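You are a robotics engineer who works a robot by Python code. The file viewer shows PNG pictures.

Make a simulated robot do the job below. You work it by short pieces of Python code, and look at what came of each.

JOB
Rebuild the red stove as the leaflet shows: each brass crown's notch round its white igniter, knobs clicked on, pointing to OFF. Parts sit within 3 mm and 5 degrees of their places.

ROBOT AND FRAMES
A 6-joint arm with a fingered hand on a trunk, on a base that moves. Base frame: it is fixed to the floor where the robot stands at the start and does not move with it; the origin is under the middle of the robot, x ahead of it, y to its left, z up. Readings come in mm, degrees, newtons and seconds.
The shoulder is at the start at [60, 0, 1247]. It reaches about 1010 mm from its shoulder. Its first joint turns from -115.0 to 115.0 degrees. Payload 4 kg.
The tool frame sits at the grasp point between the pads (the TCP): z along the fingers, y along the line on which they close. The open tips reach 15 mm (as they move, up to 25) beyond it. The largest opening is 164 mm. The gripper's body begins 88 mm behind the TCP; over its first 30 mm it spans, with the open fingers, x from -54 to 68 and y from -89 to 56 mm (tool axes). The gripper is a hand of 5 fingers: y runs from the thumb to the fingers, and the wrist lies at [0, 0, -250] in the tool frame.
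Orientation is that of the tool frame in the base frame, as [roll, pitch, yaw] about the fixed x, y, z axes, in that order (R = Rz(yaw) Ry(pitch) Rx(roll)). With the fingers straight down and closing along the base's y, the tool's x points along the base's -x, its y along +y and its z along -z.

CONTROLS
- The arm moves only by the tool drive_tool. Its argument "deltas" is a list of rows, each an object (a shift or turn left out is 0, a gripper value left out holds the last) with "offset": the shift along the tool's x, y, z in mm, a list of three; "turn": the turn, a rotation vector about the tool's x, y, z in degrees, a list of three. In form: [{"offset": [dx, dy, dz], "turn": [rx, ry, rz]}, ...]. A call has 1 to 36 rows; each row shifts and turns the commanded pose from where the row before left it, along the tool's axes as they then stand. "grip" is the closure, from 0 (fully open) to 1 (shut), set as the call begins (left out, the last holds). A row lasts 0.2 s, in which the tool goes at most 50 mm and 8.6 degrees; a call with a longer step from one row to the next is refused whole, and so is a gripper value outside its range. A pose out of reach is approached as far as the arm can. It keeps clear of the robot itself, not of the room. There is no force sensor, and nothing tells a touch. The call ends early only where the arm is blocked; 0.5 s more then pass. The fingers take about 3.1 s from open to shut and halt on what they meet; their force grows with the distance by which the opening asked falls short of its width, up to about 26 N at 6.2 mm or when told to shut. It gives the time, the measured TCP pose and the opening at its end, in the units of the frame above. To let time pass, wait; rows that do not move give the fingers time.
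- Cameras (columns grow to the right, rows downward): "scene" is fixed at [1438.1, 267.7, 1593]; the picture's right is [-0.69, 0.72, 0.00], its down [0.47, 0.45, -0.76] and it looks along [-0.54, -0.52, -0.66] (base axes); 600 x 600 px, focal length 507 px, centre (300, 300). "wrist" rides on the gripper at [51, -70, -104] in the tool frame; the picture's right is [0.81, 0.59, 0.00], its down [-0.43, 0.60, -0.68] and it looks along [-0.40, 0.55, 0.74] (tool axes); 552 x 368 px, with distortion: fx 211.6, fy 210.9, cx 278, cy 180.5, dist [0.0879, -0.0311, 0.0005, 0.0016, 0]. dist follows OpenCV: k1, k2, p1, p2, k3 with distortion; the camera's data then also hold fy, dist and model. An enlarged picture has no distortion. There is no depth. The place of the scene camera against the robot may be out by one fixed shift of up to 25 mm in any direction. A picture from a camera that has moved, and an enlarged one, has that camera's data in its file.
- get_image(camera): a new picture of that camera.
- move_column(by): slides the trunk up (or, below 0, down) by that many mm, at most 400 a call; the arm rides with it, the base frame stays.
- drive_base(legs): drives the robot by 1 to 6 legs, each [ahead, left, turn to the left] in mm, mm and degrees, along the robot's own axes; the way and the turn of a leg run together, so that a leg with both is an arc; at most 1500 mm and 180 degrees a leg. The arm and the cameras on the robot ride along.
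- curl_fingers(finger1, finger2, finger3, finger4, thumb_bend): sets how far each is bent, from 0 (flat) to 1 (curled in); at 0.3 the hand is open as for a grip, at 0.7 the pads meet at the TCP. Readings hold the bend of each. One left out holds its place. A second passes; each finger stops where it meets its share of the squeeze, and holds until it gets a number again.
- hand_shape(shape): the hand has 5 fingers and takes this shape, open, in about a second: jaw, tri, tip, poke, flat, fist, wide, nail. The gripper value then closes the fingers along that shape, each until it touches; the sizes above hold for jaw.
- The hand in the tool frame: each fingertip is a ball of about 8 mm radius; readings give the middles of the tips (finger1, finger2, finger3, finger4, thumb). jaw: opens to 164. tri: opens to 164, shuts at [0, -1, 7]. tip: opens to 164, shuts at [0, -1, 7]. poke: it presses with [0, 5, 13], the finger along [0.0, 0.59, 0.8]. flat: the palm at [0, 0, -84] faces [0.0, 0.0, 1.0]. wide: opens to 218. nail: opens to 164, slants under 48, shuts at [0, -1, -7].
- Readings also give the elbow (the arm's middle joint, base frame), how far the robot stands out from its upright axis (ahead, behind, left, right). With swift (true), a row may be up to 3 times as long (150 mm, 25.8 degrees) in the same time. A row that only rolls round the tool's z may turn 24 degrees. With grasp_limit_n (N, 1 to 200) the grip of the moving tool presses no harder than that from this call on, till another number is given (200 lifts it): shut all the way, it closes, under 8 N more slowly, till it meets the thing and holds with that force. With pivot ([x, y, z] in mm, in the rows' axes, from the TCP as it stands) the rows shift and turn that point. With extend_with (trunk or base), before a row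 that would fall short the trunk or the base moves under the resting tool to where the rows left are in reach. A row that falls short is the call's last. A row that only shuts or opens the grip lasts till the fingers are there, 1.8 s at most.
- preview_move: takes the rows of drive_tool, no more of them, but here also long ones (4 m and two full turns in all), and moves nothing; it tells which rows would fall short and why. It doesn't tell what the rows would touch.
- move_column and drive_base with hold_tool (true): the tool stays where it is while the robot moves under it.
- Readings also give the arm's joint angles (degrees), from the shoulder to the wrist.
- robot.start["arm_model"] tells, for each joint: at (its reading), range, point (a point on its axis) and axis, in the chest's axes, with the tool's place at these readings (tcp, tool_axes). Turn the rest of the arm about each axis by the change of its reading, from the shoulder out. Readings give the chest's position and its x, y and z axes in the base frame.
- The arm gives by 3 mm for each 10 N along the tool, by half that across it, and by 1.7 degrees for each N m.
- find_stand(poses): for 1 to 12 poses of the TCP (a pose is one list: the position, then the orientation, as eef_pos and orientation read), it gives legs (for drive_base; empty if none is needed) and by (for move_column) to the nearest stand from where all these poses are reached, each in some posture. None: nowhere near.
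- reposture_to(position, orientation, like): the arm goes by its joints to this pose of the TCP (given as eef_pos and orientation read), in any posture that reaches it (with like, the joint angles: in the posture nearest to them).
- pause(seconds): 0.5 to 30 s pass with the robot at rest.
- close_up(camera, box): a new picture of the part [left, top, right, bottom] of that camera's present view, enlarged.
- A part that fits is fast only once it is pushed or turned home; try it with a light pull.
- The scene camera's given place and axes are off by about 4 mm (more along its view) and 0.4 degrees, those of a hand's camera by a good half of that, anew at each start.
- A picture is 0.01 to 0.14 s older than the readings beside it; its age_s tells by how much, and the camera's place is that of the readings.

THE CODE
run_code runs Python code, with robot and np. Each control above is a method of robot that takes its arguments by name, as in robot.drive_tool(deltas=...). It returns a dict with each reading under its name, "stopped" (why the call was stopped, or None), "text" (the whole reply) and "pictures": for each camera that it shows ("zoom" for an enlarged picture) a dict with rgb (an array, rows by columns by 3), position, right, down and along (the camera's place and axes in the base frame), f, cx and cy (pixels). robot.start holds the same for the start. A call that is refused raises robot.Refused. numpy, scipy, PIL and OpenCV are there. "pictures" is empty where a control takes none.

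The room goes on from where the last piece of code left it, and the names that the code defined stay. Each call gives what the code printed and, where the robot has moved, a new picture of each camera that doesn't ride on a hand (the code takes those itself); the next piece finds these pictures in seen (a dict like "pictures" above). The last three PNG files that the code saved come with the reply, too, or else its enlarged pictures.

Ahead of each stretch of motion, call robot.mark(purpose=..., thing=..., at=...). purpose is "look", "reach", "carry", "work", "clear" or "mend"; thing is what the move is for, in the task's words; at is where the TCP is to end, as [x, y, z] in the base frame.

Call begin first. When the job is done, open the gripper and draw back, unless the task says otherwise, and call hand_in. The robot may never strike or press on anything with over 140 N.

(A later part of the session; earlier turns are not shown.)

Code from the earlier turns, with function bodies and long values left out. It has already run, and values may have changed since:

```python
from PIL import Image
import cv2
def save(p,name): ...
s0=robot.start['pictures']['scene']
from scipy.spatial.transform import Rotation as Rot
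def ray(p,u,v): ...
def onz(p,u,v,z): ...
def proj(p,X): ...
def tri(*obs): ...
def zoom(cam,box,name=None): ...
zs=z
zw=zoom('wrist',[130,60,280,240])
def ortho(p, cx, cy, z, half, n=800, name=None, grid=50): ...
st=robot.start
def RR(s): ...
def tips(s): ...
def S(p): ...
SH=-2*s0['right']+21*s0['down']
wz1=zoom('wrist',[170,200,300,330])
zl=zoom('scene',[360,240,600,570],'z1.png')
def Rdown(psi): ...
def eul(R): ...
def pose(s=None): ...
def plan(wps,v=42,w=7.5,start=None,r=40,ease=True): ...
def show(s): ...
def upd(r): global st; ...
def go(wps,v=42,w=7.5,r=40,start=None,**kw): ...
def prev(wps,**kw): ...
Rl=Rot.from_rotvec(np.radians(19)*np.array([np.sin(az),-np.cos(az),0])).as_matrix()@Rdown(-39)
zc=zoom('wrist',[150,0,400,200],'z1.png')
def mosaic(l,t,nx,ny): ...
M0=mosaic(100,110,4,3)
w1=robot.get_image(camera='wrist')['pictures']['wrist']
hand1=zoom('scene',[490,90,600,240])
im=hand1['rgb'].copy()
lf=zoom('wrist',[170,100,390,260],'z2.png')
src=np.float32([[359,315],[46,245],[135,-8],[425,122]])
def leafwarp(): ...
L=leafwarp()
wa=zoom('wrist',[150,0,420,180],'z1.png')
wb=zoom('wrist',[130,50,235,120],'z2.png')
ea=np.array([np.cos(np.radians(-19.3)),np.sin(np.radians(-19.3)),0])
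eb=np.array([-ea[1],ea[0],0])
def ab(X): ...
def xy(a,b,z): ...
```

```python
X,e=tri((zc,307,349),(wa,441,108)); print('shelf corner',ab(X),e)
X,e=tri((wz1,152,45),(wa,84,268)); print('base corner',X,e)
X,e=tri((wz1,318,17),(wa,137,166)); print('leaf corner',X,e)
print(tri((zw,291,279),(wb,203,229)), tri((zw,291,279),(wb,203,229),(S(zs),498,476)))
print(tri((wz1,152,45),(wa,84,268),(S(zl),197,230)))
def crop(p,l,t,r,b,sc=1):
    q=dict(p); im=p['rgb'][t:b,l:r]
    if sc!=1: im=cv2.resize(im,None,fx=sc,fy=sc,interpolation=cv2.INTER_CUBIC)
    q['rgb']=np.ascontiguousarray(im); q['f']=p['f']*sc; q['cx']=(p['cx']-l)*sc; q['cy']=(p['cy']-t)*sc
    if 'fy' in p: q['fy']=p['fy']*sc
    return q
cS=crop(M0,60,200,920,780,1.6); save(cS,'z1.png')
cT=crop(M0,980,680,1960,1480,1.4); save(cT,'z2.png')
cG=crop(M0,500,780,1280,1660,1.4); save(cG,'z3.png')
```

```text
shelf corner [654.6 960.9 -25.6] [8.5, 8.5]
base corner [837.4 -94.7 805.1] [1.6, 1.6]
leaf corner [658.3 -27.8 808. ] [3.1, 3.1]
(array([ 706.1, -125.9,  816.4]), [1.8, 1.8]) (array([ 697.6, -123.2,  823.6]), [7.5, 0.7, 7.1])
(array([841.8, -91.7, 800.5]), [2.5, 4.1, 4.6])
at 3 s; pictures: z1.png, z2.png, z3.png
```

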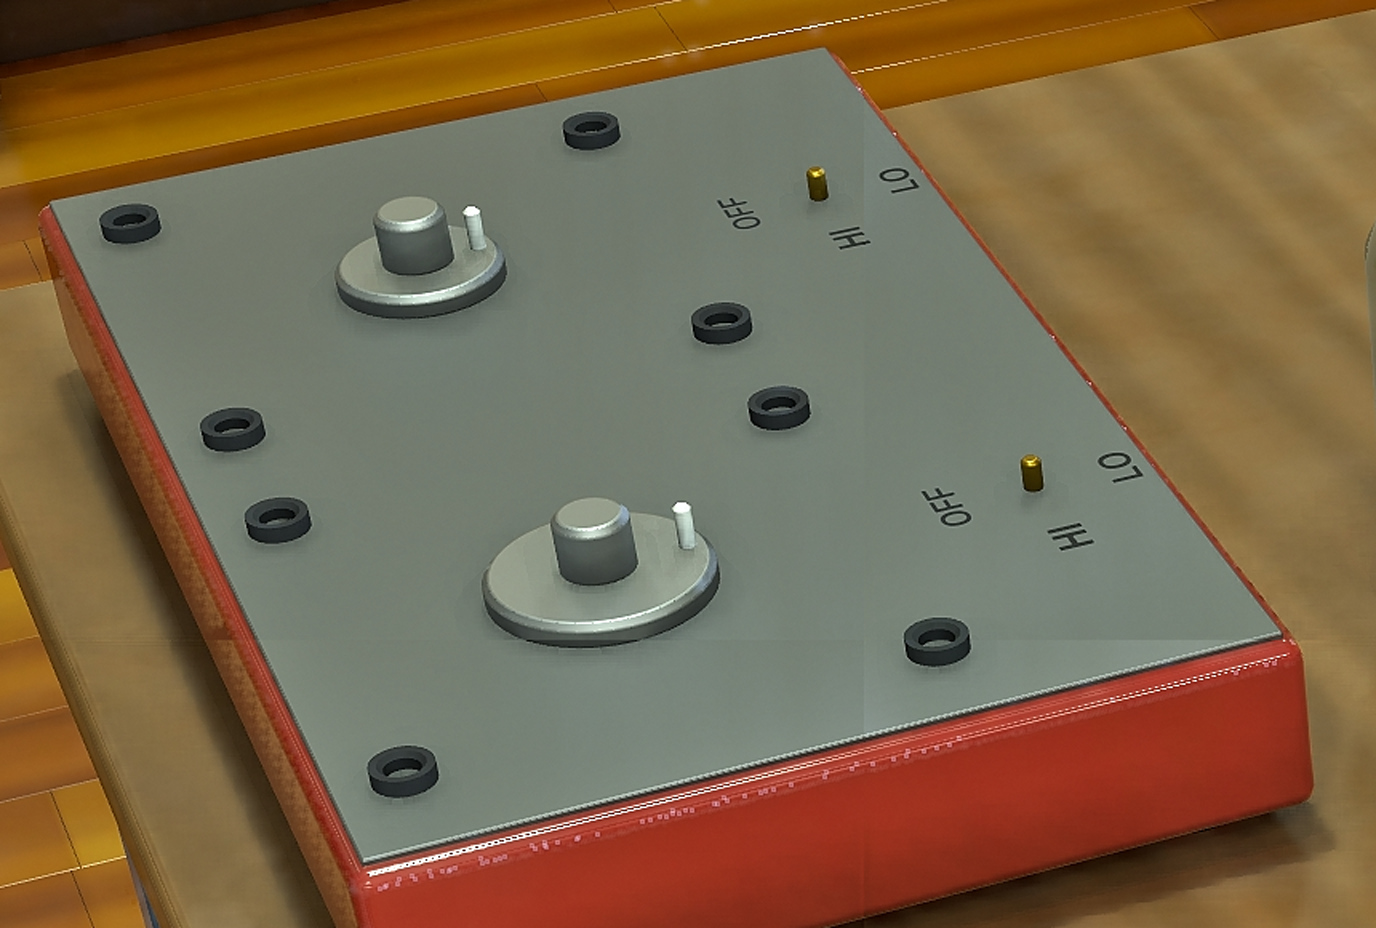

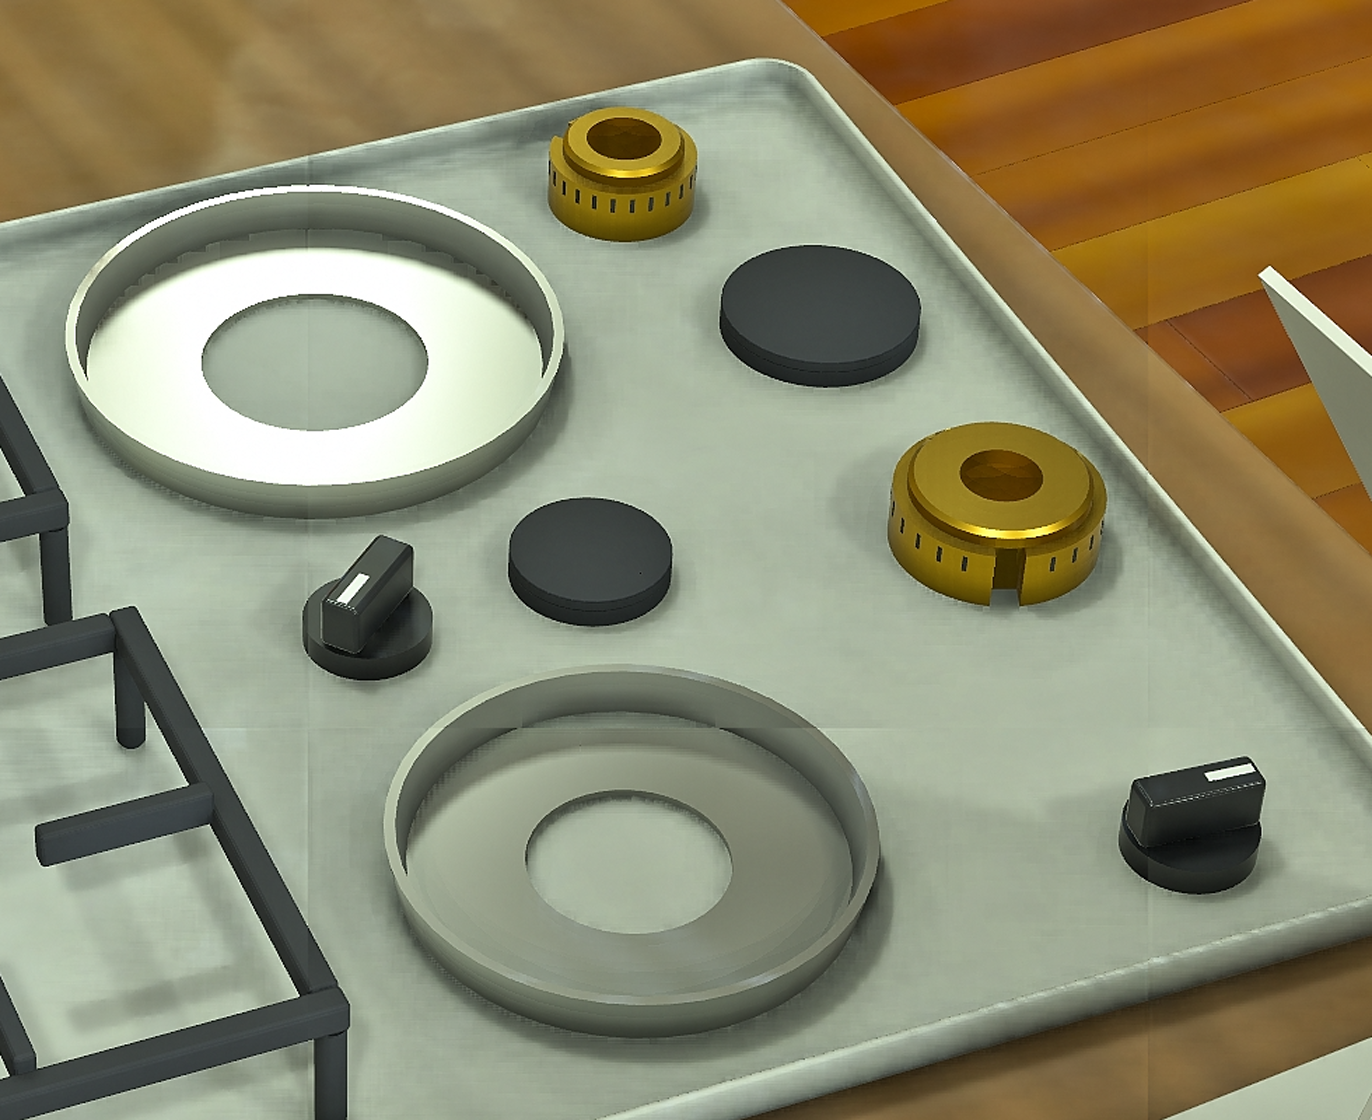

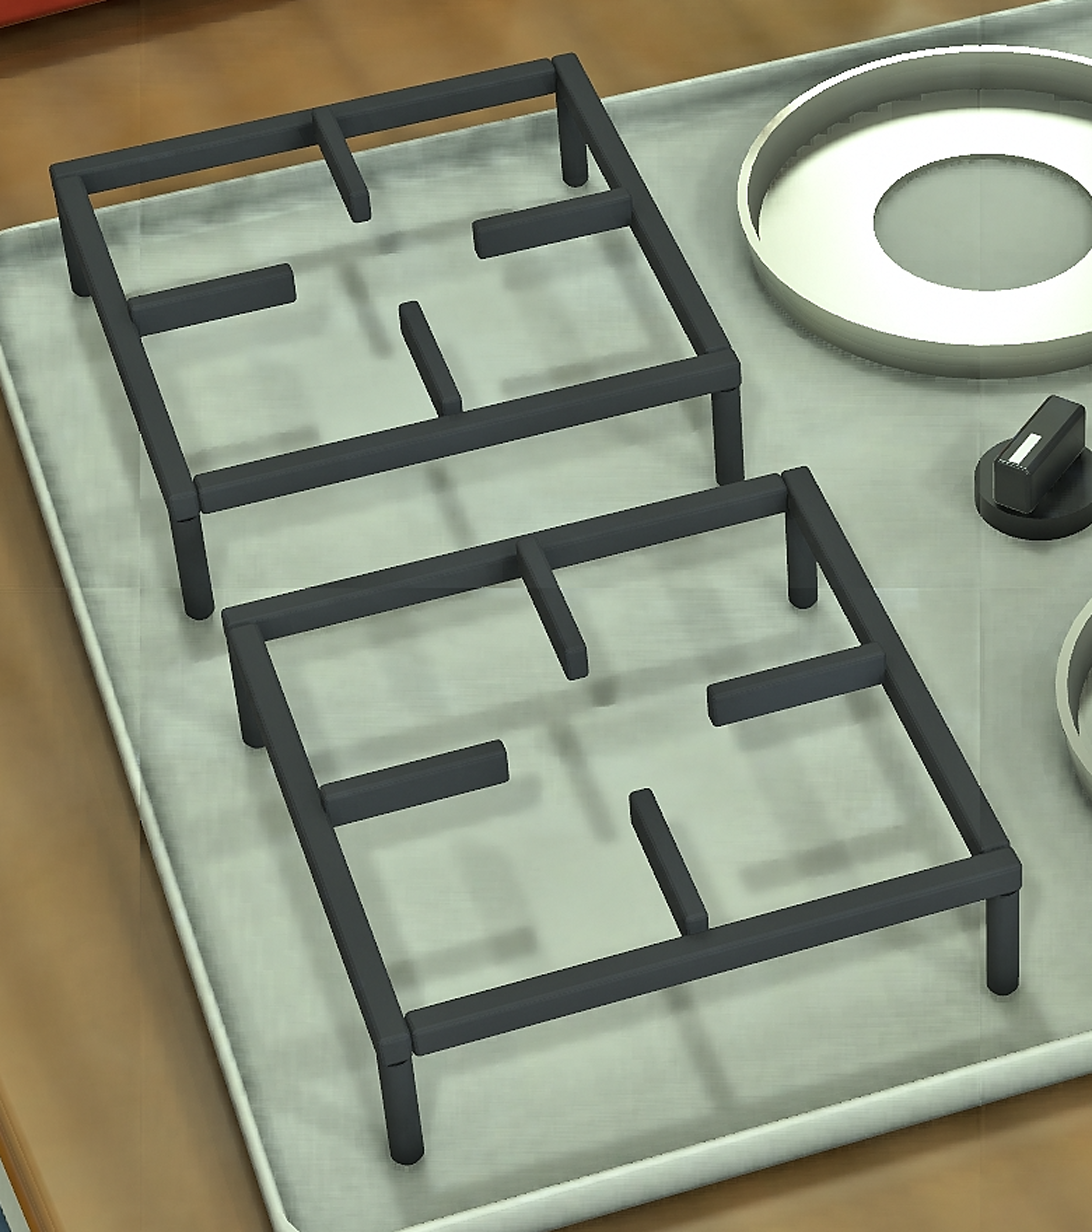

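```python
def lineplane(p,a,b):
    o,d1=ray(p,*a);_,d2=ray(p,*b);n=np.cross(d1,d2);return n/np.linalg.norm(n),o
def line2(A,B,b=0):
    (n1,o1),(n2,o2)=A,B
    return ab(np.linalg.solve(np.array([n1,n2,eb]),[n1@o1,n2@o2,b])),ab(np.cross(n1,n2)/np.linalg.norm(np.cross(n1,n2)))*100
print('low shelf',line2(lineplane(zc,(193,0),(303,340)),lineplane(wa,(297,0),(437,122))))
print('mid shelf',line2(lineplane(zc,(152,0),(283,335)),lineplane(wa,(200,0),(467,217))))
from scipy.optimize import least_squares
from scipy.ndimage import map_coordinates, gaussian_filter
def circ(c,r,th): return np.stack([c[0]+r*np.cos(th),c[1]+r*np.sin(th),np.full(len(th),c[2],float)],1)
def edges(p,c,r,arc=(0,360),k=6,n=90,sign=0,sig=1.0):
    th=np.radians(np.linspace(arc[0],arc[1],n))
    a=proj(p,circ(c,r,th)); t=proj(p,circ(c,r,th+1e-3))-a; t/=np.linalg.norm(t,axis=1)[:,None]
    nr=np.stack([t[:,1],-t[:,0]],1); o=proj(p,circ(c,r+.1,th))-a; nr*=np.sign((nr*o).sum(1))[:,None]
    ss=np.arange(-k,k+.01,.25); out=[]
    G=[gaussian_filter(p['rgb'][...,i].astype(float),sig) for i in range(3)] if p.get('_s')!=sig else p['_G']
    p['_G']=G;p['_s']=sig
    H,W=G[0].shape
    for i in range(n):
        q=a[i]+ss[:,None]*nr[i]-.5
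        if q.min()<1 or q[:,0].max()>W-2 or q[:,1].max()>H-2: continue
        pr=np.array([map_coordinates(g,[q[:,1],q[:,0]],order=1) for g in G]); d=np.gradient(gaussian_filter(pr,(0,2)),axis=1)
        m=np.linalg.norm(d,axis=0) if sign==0 else sign*d.sum(0)
        j=np.argmax(m[2:-2])+2
        if m[j]>0.25: out.append(a[i]+ss[j]*nr[i])
    return np.array(out)
def cres(p,uv,c,r):
    th=np.linspace(0,2*np.pi,721); a=proj(p,circ(c,r,th))
    d=np.linalg.norm(uv[:,None]-a[None,:-1],axis=2); j=d.argmin(1)
    t=a[j+1]-a[j]; t/=np.linalg.norm(t,axis=1)[:,None]; e=uv-a[j]
    return e[:,0]*t[:,1]-e[:,1]*t[:,0]
def fitpts(p,uv,z):
    P=np.array([onz(p,u,v,z) for u,v in uv])[:,:2]
    A=np.c_[2*P,np.ones(len(P))]; s=np.linalg.lstsq(A,(P**2).sum(1),rcond=None)[0]
    return np.array([s[0],s[1],z]),np.sqrt(s[2]+s[0]**2+s[1]**2)
def fitc(p,c,r,arc=(0,360),k=6,sign=0,it=2,fixr=False):
    c=np.array(c,float)
    for i in range(it):
        uv=edges(p,c,r,arc,k if i==0 else max(2,k/2),sign=sign)
        f=lambda x:cres(p,uv,[x[0],x[1],c[2]],r if fixr else x[2])
        s=least_squares(f,[c[0],c[1],r],loss='soft_l1',f_scale=.5); c=np.array([s.x[0],s.x[1],c[2]]); r=r if fixr else s.x[2]
    return c,r,uv,float(np.median(abs(s.fun)))
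def height(p,u,v,base):
    o,d=ray(p,u,v); t=((np.array(base[:2])-o[:2])@d[:2])/(d[:2]@d[:2]); return o+t*d
ZT=802
T=S(cT)
for n,uv in dict(holeA=[(202,362),(315,294),(428,360),(315,431)],holeB=[(526,860),(628,790),(733,863),(630,934)]).items():
    c,r=fitpts(T,uv,ZT+2); c,r,_,e=fitc(T,c,r,k=4); print(n,c,2*r,e); globals()[n]=c
for n,uv,h in [('rimA',[(65,335),(315,185),(565,335),(315,493)],holeA),('rimB',[(384,838),(632,663),(880,838),(634,1012)],holeB)]:
    for z in (ZT+16,ZT+19): print(n,*fitpts(T,uv,z))
for n,uv,z in [('capL',[(720,305),(818,245),(921,307),(822,366)],12),('capS',[(509,550),(590,498),(672,550),(590,603)],12),('crLhole',[(960,476),(1001,450),(1043,476),(1001,502)],24),('crShole',[(586,138),(623,117),(662,138),(624,159)],24),('crLbot',[(888,535),(996,606),(1104,540),(930,590)],0),('crSbot',[(549,200),(622,241),(693,202),(575,230)],0),('knob1bot',[(1119,845),(1195,893),(1259,852),(1150,882)],0),('knob2bot',[(305,642),(369,680),(432,638),(330,670)],0),('capLbot',[(722,328),(824,386),(919,330),(760,372)],0)]:
    print(n,*fitpts(T,uv,ZT+z))
Sv=S(cS)
print('stove corner',onz(Sv,1280,812,ZT-3)); 
ZS=858
for n,uv in dict(c1=(364,862),c2=(1281,633),c3=(824,47),c4=(51,203)).items(): print(n,onz(Sv,*uv,ZS))
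so=[(402,765),(936,635),(778,402),(277,514),(232,423),(721,317),(591,125),(129,217)]
so3=np.array([onz(Sv,*uv,ZS+6) for uv in so]); print(so3); print([round(np.linalg.norm(so3[i]-so3[j]),1) for i,j in[(0,1),(1,2),(2,3),(3,0),(4,5),(5,6),(6,7),(7,4)]])
for n,uv,z in [('dL',[(484,592),(600,647),(719,577),(660,633)],0),('dS',[(337,279),(415,318),(506,269),(470,305)],0)]: print(n,*fitpts(Sv,uv,ZS+z))
G=S(cG)
ga=np.array([onz(G,*uv,ZT+4) for uv in[(199,606),(730,474),(575,175),(82,284)]]); gb=np.array([onz(G,*uv,ZT+4) for uv in[(407,1148),(1003,980),(803,595),(255,735)]])
for g in (ga,gb): print(g,[round(np.linalg.norm(g[i]-g[(i+1)%4]),1) for i in range(4)])
print('grate top',height(G,392,1040,gb[0]),height(G,1002,855,gb[1]))
```

```text
low shelf (array([605.1,   0. , 186.7]), array([ -4.8, -99.1,  12.6]))
mid shelf (array([637.3,  -0. , 350.1]), array([  5.1, -97.2, -23. ]))
holeA [ 712.3 -429.8  804. ] 68.1430732375401 0.24627228301264137
holeB [ 811.3 -221.   804. ] 54.19909700836841 0.1343057966054304
rimA [ 715.4 -426.8  818. ] 75.18309631858696
rimA [ 718.3 -424.   821. ] 74.88598504627039
rimB [ 813.6 -219.   818. ] 64.91628736087408
rimB [ 816.2 -217.1  821. ] 64.65974883458529
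capL [ 596.1 -330.3  814. ] 30.456270657586483
capS [ 731.5 -304.2  814. ] 22.984985447910358
crLhole [ 637.8 -233.   826. ] 11.75806346581431
crShole [ 583.5 -419.7  826. ] 11.724211639827557
crLbot [ 635.8 -233.4  802. ] 30.844444025707332
crSbot [ 582.4 -420.4  802. ] 22.731700768767823
knob1bot [ 703.  -119.8  802. ] 18.343086196616337
knob2bot [ 791.9 -332.8  802. ] 17.687936982776627
capLbot [ 591.6 -332.9  802. ] 29.942186340108243
stove corner [ 690.9 -673.4  799. ]
c1 [ 933.3 -758.8  858. ]
c2 [ 686.7 -671.2  858. ]
c3 [  538.8 -1077.    858. ]
c4 [  786.  -1163.4   858. ]
[[  903.8  -783.3   864. ]
 [  761.1  -732.5   864. ]
 [  709.5  -874.4   864. ]
 [  852.1  -925.2   864. ]
 [  831.2  -982.1   864. ]
 [  688.6  -931.4   864. ]
 [  637.  -1073.    864. ]
 [  779.4 -1124.4   864. ]]
[np.float64(151.4), np.float64(150.9), np.float64(151.3), np.float64(151.0), np.float64(151.4), np.float64(150.7), np.float64(151.5), np.float64(151.4)]
dL [ 805.6 -831.5  858. ] 33.371635464665545
dS [  732.8 -1031.4   858. ] 26.55230267643084
[[ 984.6 -462.3  806. ]
 [ 847.9 -398.9  806. ]
 [ 784.2 -534.   806. ]
 [ 920.6 -598.5  806. ]] [np.float64(150.6), np.float64(149.3), np.float64(150.9), np.float64(150.5)]
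[[1069.  -276.8  806. ]
 [ 933.1 -212.6  806. ]
 [ 868.9 -348.3  806. ]
 [1005.6 -412.3  806. ]] [np.float64(150.3), np.float64(150.2), np.float64(150.9), np.float64(149.6)]
grate top [1069.1 -276.9  843.8] [ 933.4 -212.8  849.6]
at 3 s; pictures: none, as the robot has not moved
```

```python
jb=onz(S(s0),274,199,799); print('jar',jb,height(S(s0),272,126,jb))
tgt=xy(256,-440,0); print(tgt)
robot.mark(purpose='reach',thing='large drip bowl',at=[712,-430,815])
upd(robot.drive_base(legs=[[float(tgt[0]),float(tgt[1]),0]]))
upd(robot.move_column(by=-65))
WS=[]
def wpic(name=None):
    p=robot.get_image(camera='wrist')['pictures']['wrist']; p['st']={k:st[k] for k in('eef_pos','orientation','fingertips')}
    if name: Image.fromarray(cv2.resize(p['rgb'],None,fx=2,fy=2,interpolation=cv2.INTER_CUBIC)).save(name)
    return p
def wfull(l=150,t=0,r=400,b=330,F=1000):
    # undistorted high-res mosaic of the wrist view
    base=None; 
    for x in np.arange(l,r-1,75):
        for y in np.arange(t,b-1,48):
            x2=min(x,552-96); y2=min(y,368-64)
            z=zoom('wrist',[x2,y2,x2+96,y2+64])
            if base is None:
                base=dict(z); base['f']=F; base['cx']=(278-l)*F/211.6; base['cy']=(180.5-t)*F/211.6
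                W=int((r-l)*F/211.6);H=int((b-t)*F/211.6); acc=np.zeros((H,W,3));ws=np.zeros((H,W))+1e-9
                uu,vv=np.meshgrid((np.arange(W)+.5-base['cx'])/F,(np.arange(H)+.5-base['cy'])/F)
            u=(uu*z['f']+z['cx']-.5).astype(np.float32);v=(vv*z['f']+z['cy']-.5).astype(np.float32)
            h,w=z['rgb'].shape[:2]; m=np.clip(np.minimum(np.minimum(u-2,w-3-u),np.minimum(v-2,h-3-v)),0,30)
            acc+=cv2.remap(z['rgb'],u,v,cv2.INTER_LINEAR)*m[...,None]; ws+=m
    base['rgb']=(acc/ws[...,None]).clip(0,255).astype(np.uint8); base['st']={k:st[k] for k in('eef_pos','orientation','fingertips')}
    WS.append(base); return base
wpic('z1.png');
```

```text
jar [ 520.  -727.1  799. ] [ 518.4 -725.7 1025.4]
[  96.2 -499.9    0. ]
t 6.2 stopped None pos [536.2, -454.6, 1138.5] ori [164.6, 11.2, 139.3] w 164.2 bend [0.3, 0.3, 0.3, 0.3, 0.3] j [-5.4, -11.8, 0.0, 141.0, 5.6, 32.3, -49.6] base [94.2, -506.3, 0.1] chest [95.9, -504.5, 1247.0]
t 7.6 stopped None pos [535.7, -457.7, 1073.8] ori [164.5, 11.2, 139.3] w 164.2 bend [0.3, 0.3, 0.3, 0.3, 0.3] j [-5.4, -11.8, 0.0, 141.0, 5.7, 32.1, -49.7] base [94.2, -506.5, 0.1] chest [95.7, -506.0, 1182.4]
at 8 s; pictures: scene, z1.png
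```

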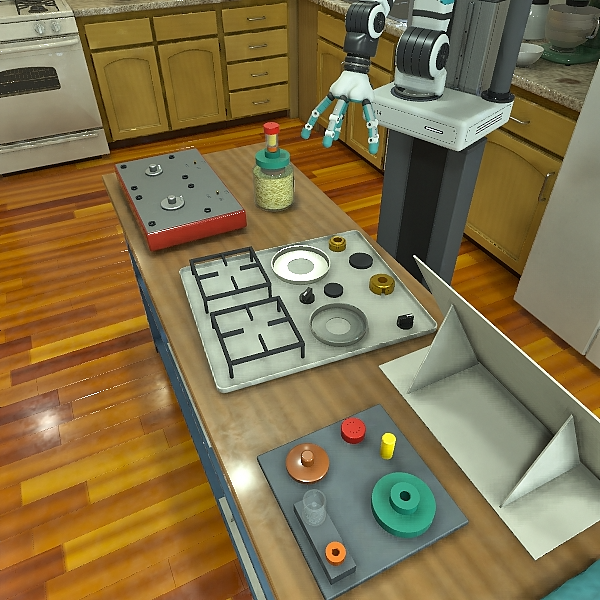

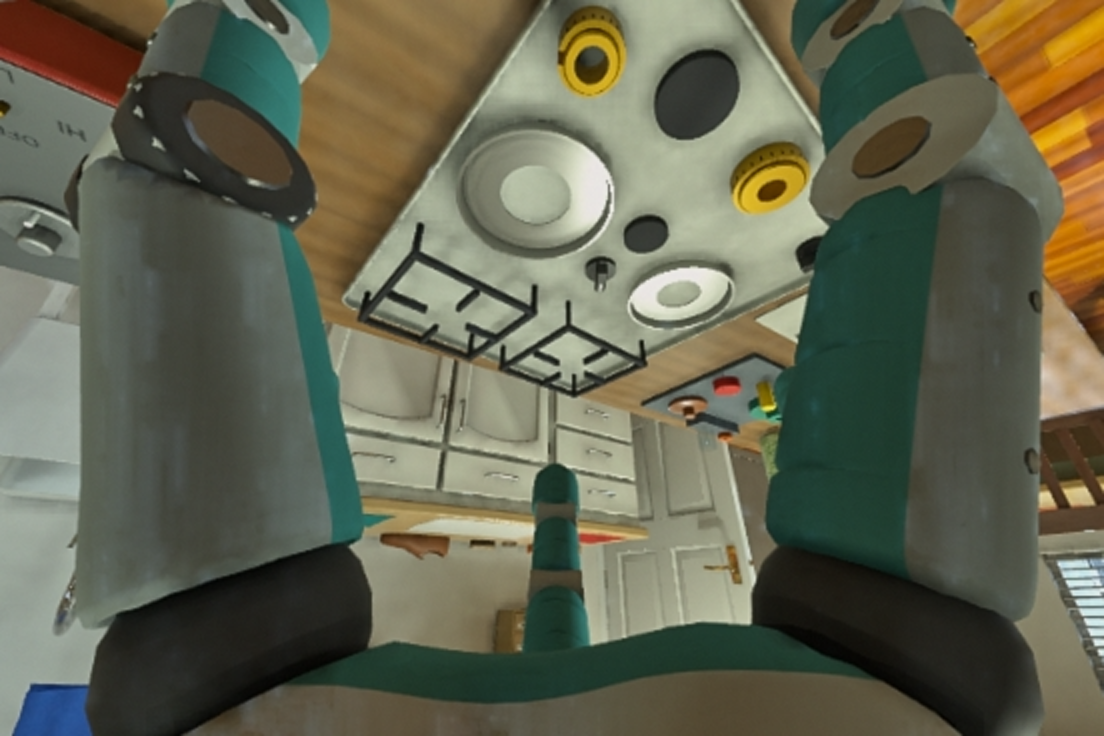

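```python
W2=wfull(150,-40+40,420,230,900); save(W2,'z1.png')
hand2=zoom('scene',[295,65,395,165]); hand2['st']=st
robot.mark(purpose='reach',thing='large drip bowl',at=[712,-430,815])
go([([700,-432,960],Rdown(-59)),([712,-430,880],Rdown(-59))])
W3=wfull(150,0,420,260,900); save(W3,'z2.png')
hand3=zoom('scene',[235,165,355,285]); hand3['st']=st
im=hand3['rgb'].copy()
for q in proj(S(hand3),tips(st)): cv2.circle(im,(int(q[0]),int(q[1])),3,(255,0,0),-1)
Image.fromarray(im).save('z3.png'); print(st['fingertips'])
```

```text
t 10.2 stopped None pos [710.3, -429.9, 879.4] ori [-179.8, -0.3, 121.0] w 164.2 bend [0.3, 0.3, 0.3, 0.3, 0.3] j [-7.8, 43.0, 0.0, 96.6, 0.2, 40.5, -23.4] base [94.2, -506.4, 0.1] chest [97.3, -505.1, 1184.2]
[[85.6, -28.2, 6.6], [53.2, 73.4, 6.3], [-53.0, 73.0, 7.2], [-84.5, -27.9, 7.1], [-0.3, -89.2, 6.5]]
at 10 s; pictures: scene, z1.png, z2.png, z3.png
```

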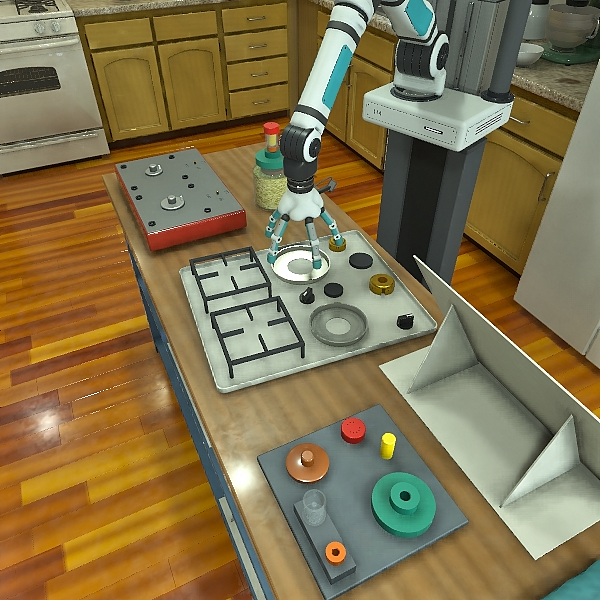

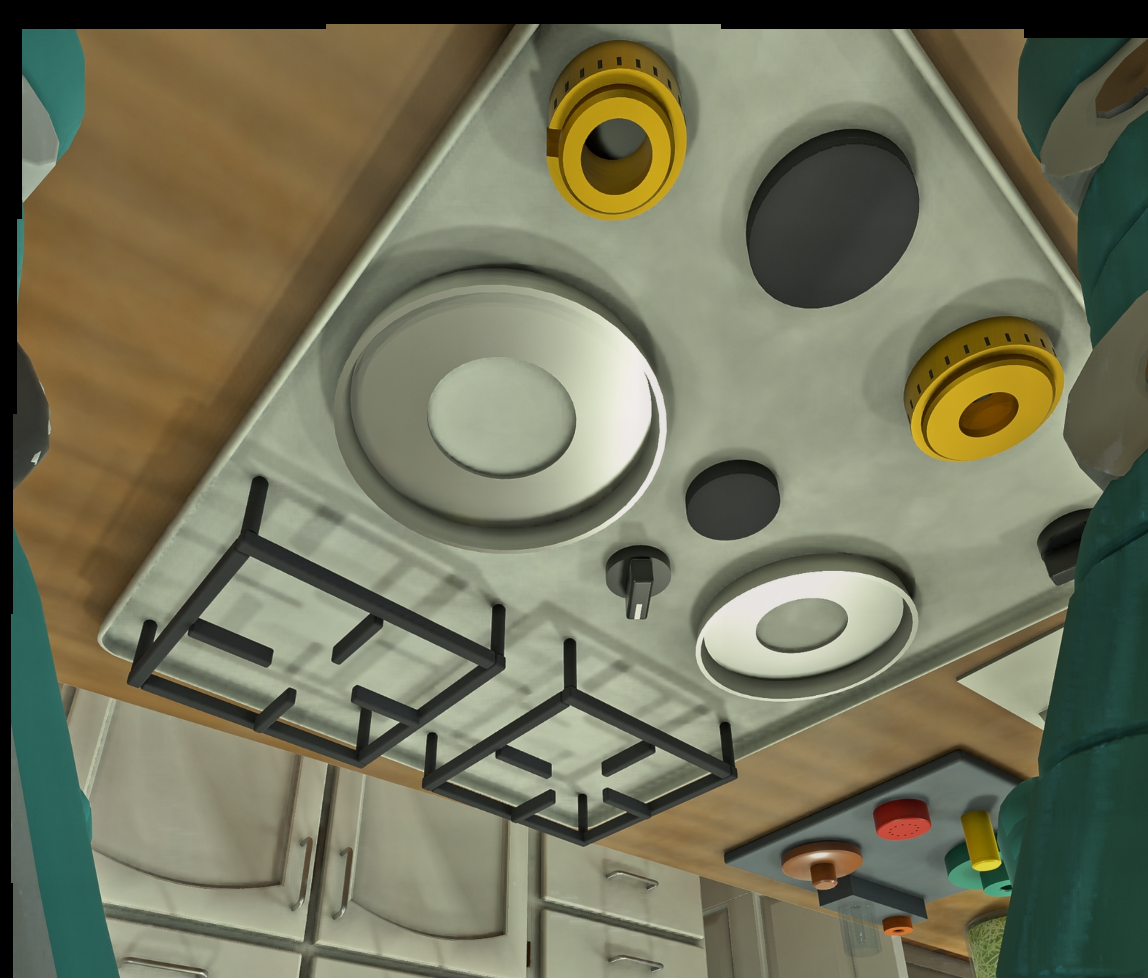

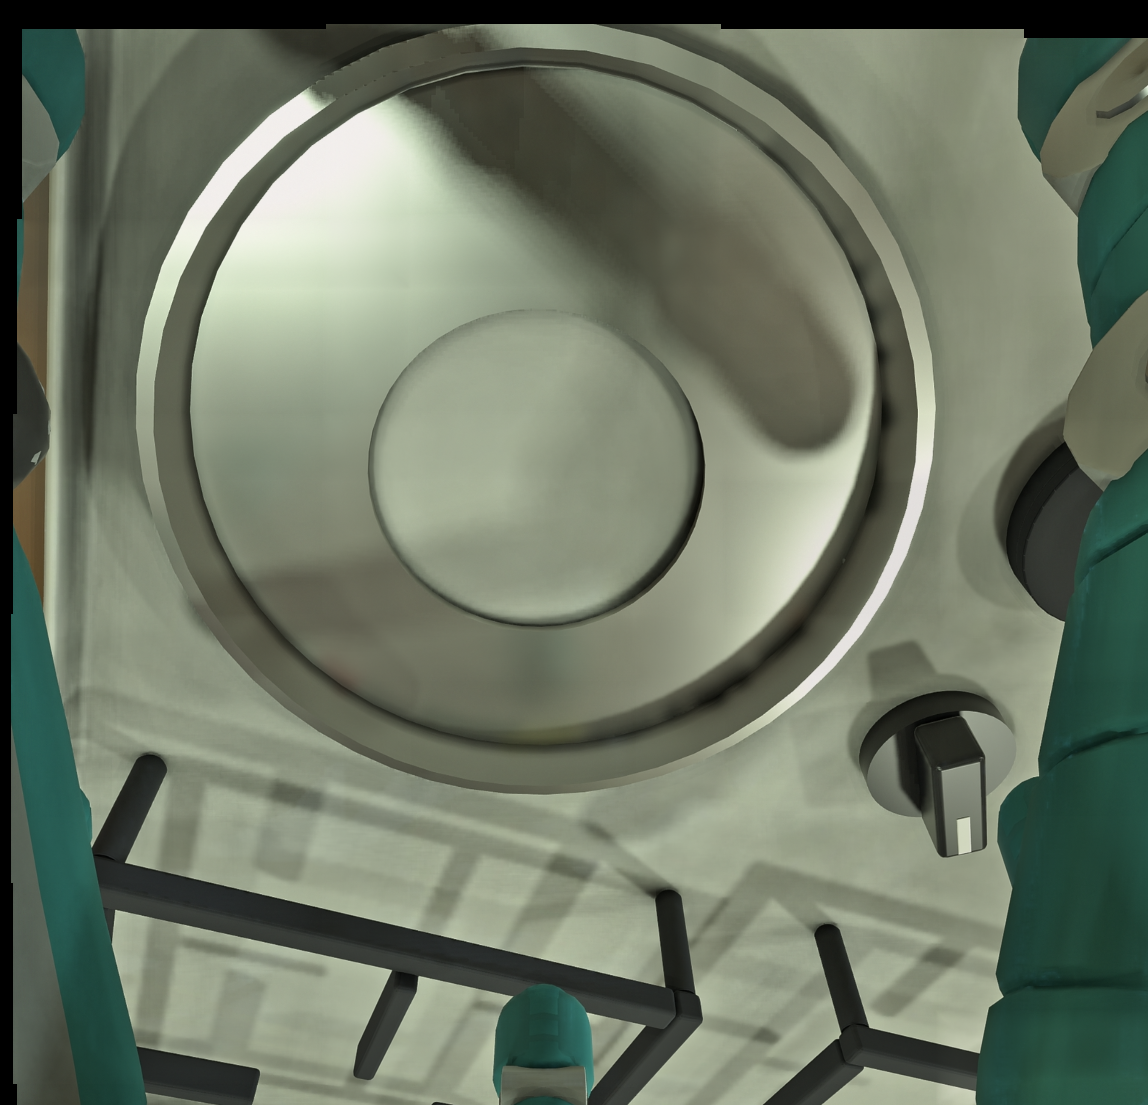

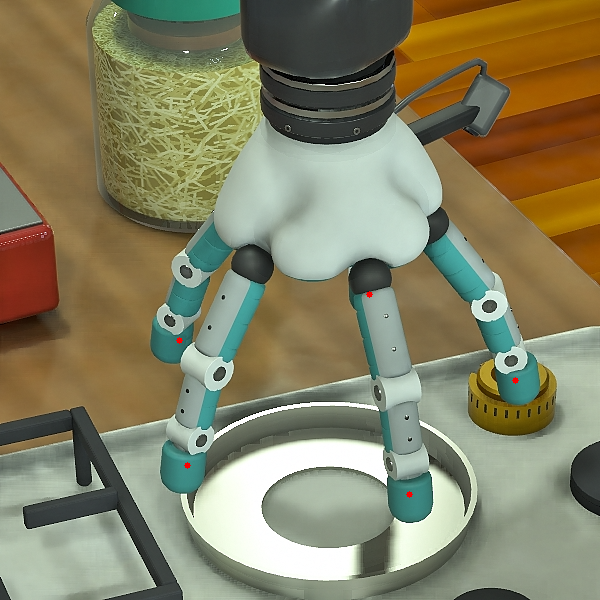

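```python
OBS=[]  # (pic, name, uv array, weights) circles
PTS=[]  # (pic, name, u, v, sigma)
FIX=[]  # (pic, X, u, v, sigma)
C={}; PX={}
CAL=dict(SH=SH.copy(),sr=np.zeros(3),dW=np.zeros(3),rW=np.zeros(3))
def isw(p): return abs(p['position'][0]-1438.1)>1
def corr(p,cal=None,nz=None):
    cal=cal or CAL; q={k:v for k,v in p.items()}
    A=np.stack([p['right'],p['down'],p['along']],1)
    if isw(p):
        A2=A@Rot.from_rotvec(cal['rW'],degrees=True).as_matrix(); pos=p['position']+A@cal['dW']
        if nz is None: nz=p.get('nz')
        if nz is not None:
            pos=pos+nz[:3]; A2=Rot.from_rotvec(nz[3:],degrees=True).as_matrix()@A2
    else:
        A2=A@Rot.from_rotvec(cal['sr'],degrees=True).as_matrix(); pos=p['position']+cal['SH']
    q['position']=pos; q['right'],q['down'],q['along']=A2.T
    return q
def backz(q,uv,z):
    d=((uv[:,0]-q['cx'])/q['f'])[:,None]*q['right']+((uv[:,1]-q['cy'])/q['f'])[:,None]*q['down']+q['along']
    return q['position']+d*((z-q['position'][2])/d[:,2])[:,None]
def addc(p,name,pts,z,k=4,arc=(0,360),sign=0):
    q=corr(p); c,r=fitpts(q,pts,z); c,r,uv,e=fitc(q,c,r,arc=arc,k=k,sign=sign)
    res=cres(q,uv,c,r); uv=uv[abs(res)<max(1.0,3*e)]
    OBS.append((p,name,uv)); C.setdefault(name,np.r_[c,r]); print(name,c,round(r,2),len(uv),round(e,2))
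def radial(q,uv,c):
    f=lambda uv:np.linalg.norm(backz(q,uv,c[2])[:,:2]-c[:2],axis=1)-c[3]
    f0=f(uv); gx=f(uv+[1,0])-f0; gy=f(uv+[0,1])-f0
    return f0/np.sqrt(gx*gx+gy*gy)
PRI=[]
def bundle(sp=0.7,sa=0.15,verbose=True):
    wp=[]
    for o in OBS+PTS:
        if isw(o[0]) and not any(o[0] is w for w in wp): wp.append(o[0])
    cn=[n for n in C if any(o[1]==n for o in OBS)];pn=[n for n in PX if any(o[1]==n for o in PTS)]
    x0=np.r_[CAL['SH'],CAL['sr'],CAL['dW'],CAL['rW'],np.concatenate([w.get('nz',np.zeros(6)) for w in wp]),np.concatenate([C[n] for n in cn]),np.concatenate([PX[n] for n in pn]) if pn else []]
    def un(x):
        cal=dict(SH=x[0:3],sr=x[3:6],dW=x[6:9],rW=x[9:12]);i=12
        nz={id(w):x[i+6*k:i+6*k+6] for k,w in enumerate(wp)};i+=6*len(wp)
        cc={n:x[i+4*k:i+4*k+4] for k,n in enumerate(cn)};i+=4*len(cn)
        pp={n:x[i+3*k:i+3*k+3] for k,n in enumerate(pn)}
        return cal,nz,cc,pp
    def F(x,det=False):
        cal,nz,cc,pp=un(x); R=[cal['SH']/15,cal['sr']/.3,cal['dW']/1.6,cal['rW']/.18]
        for n in nz.values(): R+= [n[:3]/sp,n[3:]/sa]
        Q={}
        def g(p):
            if id(p) not in Q: Q[id(p)]=corr(p,cal,nz.get(id(p)))
            return Q[id(p)]
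        for p,n,uv in OBS:
            r=radial(g(p),uv,cc[n]); R.append(r/0.7*np.sqrt(6/len(uv)))
            if det: print(' ',n,'w' if isw(p) else 's',round(float(np.sqrt((r**2).mean())),2),end=';')
        for p,n,u,v,s in PTS:
            r=proj(g(p),pp[n])[0]-[u,v]; R.append(r/s)
            if det: print(' ',n,r,end=';')
        for p,X,u,v,s in FIX:
            r=proj(corr(p,cal,np.zeros(6)),X)[0]-[u,v]; R.append(r/s)
            if det: print(' fix',r,end=';')
        for f in PRI: R.append(np.atleast_1d(f(cc,pp)))
        return np.concatenate(R)
    s=least_squares(F,x0,loss='soft_l1',f_scale=2.)
    cal,nz,cc,pp=un(s.x); CAL.update(cal); C.update(cc); PX.update(pp)
    for w in wp: w['nz']=nz[id(w)]
    sd=np.sqrt(np.diag(np.linalg.pinv(s.jac.T@s.jac))); _,_,sc,spp=un(sd)
    if verbose:
        F(s.x,True); print()
    with np.printoptions(precision=2):
        print({k:v for k,v in CAL.items()},'sd',sd[:12])
        if verbose:
            for w in wp: print('nz',w['nz'])
        for n in cn: print(n,C[n],sc[n])
        for n in pn: print(n,PX[n],spp[n])
addc(cT,'holeA',[(202,362),(315,294),(428,360),(315,431)],804)
addc(cT,'holeB',[(526,860),(628,790),(733,863),(630,934)],804)
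addc(cT,'crL',[(960,476),(1001,450),(1043,476),(1001,502)],826)
addc(cT,'crS',[(586,138),(623,117),(662,138),(624,159)],826)
addc(cT,'capL',[(720,305),(818,245),(921,307),(822,364)],812,k=3,arc=(130,300))
addc(cT,'capS',[(509,550),(590,498),(672,550),(590,602)],812,k=3,arc=(110,300))
addc(cT,'rimA',[(65,335),(315,185),(565,335),(315,492)],816,k=3,arc=(130,310))
addc(W2,'crS',[(581,157),(617,118),(652,157),(616,195)],826,k=3)
addc(W2,'crL',[(959,420),(993,392),(1018,408),(984,437)],826,k=3)
addc(W2,'holeA',[(428,417),(498,357),(576,420),(505,478)],804,k=3)
addc(W2,'holeB',[(756,630),(808,598),(848,618),(797,653)],804,k=3)
addc(W2,'capL',[(748,250),(850,143),(918,205),(812,308)],812,k=3,arc=(-50,110))
addc(W2,'capS',[(686,507),(738,471),(780,502),(727,540)],812,k=3,arc=(-50,110))
addc(W3,'holeA',[(369,468),(535,309),(705,468),(537,627)],804,k=3)
addc(W3,'rimA',[(137,410),(535,22),(935,410),(537,794)],816,k=4,arc=(-130,130))
PX['k2']=np.array([800,-330,828.]); PTS+=[(cT,'k2',353,589,1),(W2,'k2',639,611,1),(W3,'k2',964,835,1.5)]
PX['k1']=np.array([697,-123,828.]); PTS+=[(cT,'k1',1230,772,1),(wb,'k1',203,229,1)]
PX['lb']=np.array([840,-91,801.]); PTS+=[(W2,'lb',957,679,1.5),(wa,'lb',84,269,1.5),(wz1,'lb',152,45,1.5),(zl,'lb',197,230,1.5)]
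addc(zw,'crL',[(248,205),(258,197),(268,205),(258,213)],826,k=2)
bundle()
```

```text
holeA [ 712.3 -429.8  804. ] 34.07 90 0.25
holeB [ 811.3 -221.   804. ] 27.1 87 0.13
crL [ 637.6 -233.1  826. ] 11.68 90 0.03
crS [ 583.7 -419.4  826. ] 11.66 90 0.02
capL [ 593.1 -332.1  812. ] 30.03 90 0.01
capS [ 729.2 -305.9  812. ] 23.01 88 0.02
rimA [ 712.  -429.9  816. ] 74.22 90 0.19
crS [ 578.6 -421.4  826. ] 11.75 90 0.01
crL [ 635.8 -233.7  826. ] 11.78 90 0.01
holeA [ 711.4 -431.4  804. ] 34.51 84 0.17
holeB [ 815.5 -220.5  804. ] 27.51 90 0.01
capL [ 589.6 -333.4  812. ] 30.17 90 0.04
capS [ 727.2 -308.5  812. ] 23.15 90 0.01
holeA [ 710.3 -430.4  804. ] 35.16 90 0.55
rimA [ 711.1 -430.5  816. ] 77.24 87 0.25
crL [ 638.8 -236.6  826. ] 11.49 90 0.01
  holeA s 0.31;  holeB s 0.19;  crL s 0.12;  crS s 0.14;  capL s 0.15;  capS s 0.23;  rimA s 0.35;  crS w 0.09;  crL w 0.13;  holeA w 0.33;  holeB w 0.18;  capL w 0.13;  capS w 0.07;  holeA w 0.79;  rimA w 0.36;  crL w 0.23;  k2 [0.2 0.1];  k2 [-0.4  0.3];  k2 [ 0.1 -0.2];  k1 [0. 0.];  k1 [-0.  0.];  lb [-0.4 -0.3];  lb [0.5 0.2];  lb [0.  0.2];  lb [ 0.3 -0.4];
{'SH': array([  4.21,  -0.14, -13.75]), 'sr': array([-0.04,  0.12,  0.44]), 'dW': array([-0.27,  0.51,  1.36]), 'rW': array([-0.04,  0.18, -0.1 ])} sd [4.52 4.22 4.15 0.17 0.16 0.16 1.38 1.41 1.49 0.13 0.14 0.13]
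nz [ 0.33  0.16  0.12  0.03 -0.02  0.07]
nz [-0.23 -0.34 -0.09 -0.09  0.03 -0.  ]
nz [-0.15  0.08 -0.06  0.02  0.06  0.04]
nz [ 0.   -0.03  0.01 -0.01 -0.   -0.01]
nz [ 0.03  0.09  0.01  0.03 -0.01  0.04]
nz [ 0.01  0.02  0.03  0.02 -0.02  0.01]
holeA [ 708.06 -430.56  810.36   33.8 ] [1.47 1.51 1.79 0.13]
holeB [ 808.64 -223.27  811.13   26.9 ] [1.86 1.87 1.91 0.12]
crL [ 633.96 -235.41  830.39   11.61] [1.6  1.65 1.79 0.09]
crS [ 578.4  -420.97  830.12   11.61] [1.34 1.41 1.75 0.08]
capL [ 588.8  -334.02  816.24   29.88] [1.44 1.5  1.8  0.23]
capS [ 724.4  -308.79  816.62   22.91] [1.6  1.64 1.83 0.19]
rimA [ 708.41 -430.54  822.68   73.82] [1.49 1.52 1.82 0.33]
k2 [ 795.69 -333.31  831.8 ] [1.73 1.72 1.82]
k1 [ 692.62 -118.97  830.32] [1.94 2.08 2.14]
lb [838.62 -91.02 805.96] [2.33 2.32 2.26]
at 10 s; pictures: none, as the robot has not moved
```

```python
ZT=807.5
def grip(g,**kw): return upd(robot.drive_tool(deltas=[dict(offset=[0,0,0],turn=[0,0,0])],grip=g,**kw))
def handpic(name,half=50,dz=20,dots=True,X=None):
    X=np.array(st['eef_pos'])+[0,0,dz] if X is None else X
    u,v=proj(corr(s0),X)[0]; z=zoom('scene',[u-half,v-half,u+half,v+half]); z['st']=st
    im=z['rgb'].copy()
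    if dots:
        for q in proj(corr(z),tips(st)): cv2.circle(im,(int(q[0]),int(q[1])),2,(255,0,0),-1)
    if name: Image.fromarray(cv2.resize(im,None,fx=1.5,fy=1.5,interpolation=cv2.INTER_CUBIC)).save(name)
    return z
go([([708.2,-430.5,828],Rdown(-59))],v=18)
handpic('z1.png');
grip(1,grasp_limit_n=15); print(st['fingertips'],tips(st))
hand4=handpic('z2.png')
W4=wfull(130,0,430,300,800); save(W4,'z3.png')
```

```text
t 11.4 stopped None pos [709.8, -428.8, 827.5] ori [179.9, 0.0, 121.2] w 164.2 bend [0.3, 0.3, 0.3, 0.3, 0.3] j [-7.9, 48.8, 0.0, 95.8, 0.0, 35.0, -23.1] base [94.2, -506.4, 0.1] chest [97.4, -505.1, 1184.2]
t 13.1 stopped None pos [710.8, -428.3, 834.8] ori [179.6, 0.1, 121.2] w 136.3 bend [0.4, 0.41, 0.41, 0.39, 0.36] j [-7.9, 48.4, 0.0, 95.6, 0.2, 35.6, -23.4] base [94.1, -506.5, 0.1] chest [95.4, -505.3, 1182.7]
[[66.4, -22.0, 8.0], [39.9, 55.0, 9.8], [-40.1, 55.3, 8.4], [-67.0, -22.5, 8.1], [-0.5, -71.1, 8.3]] [[ 657.6 -382.9  826.5]
 [ 737.2 -365.7  825.3]
 [ 778.9 -433.9  826.9]
 [ 726.3 -497.2  826.7]
 [ 650.3 -465.5  826. ]]
at 13 s; pictures: scene, z1.png, z2.png, z3.png
```

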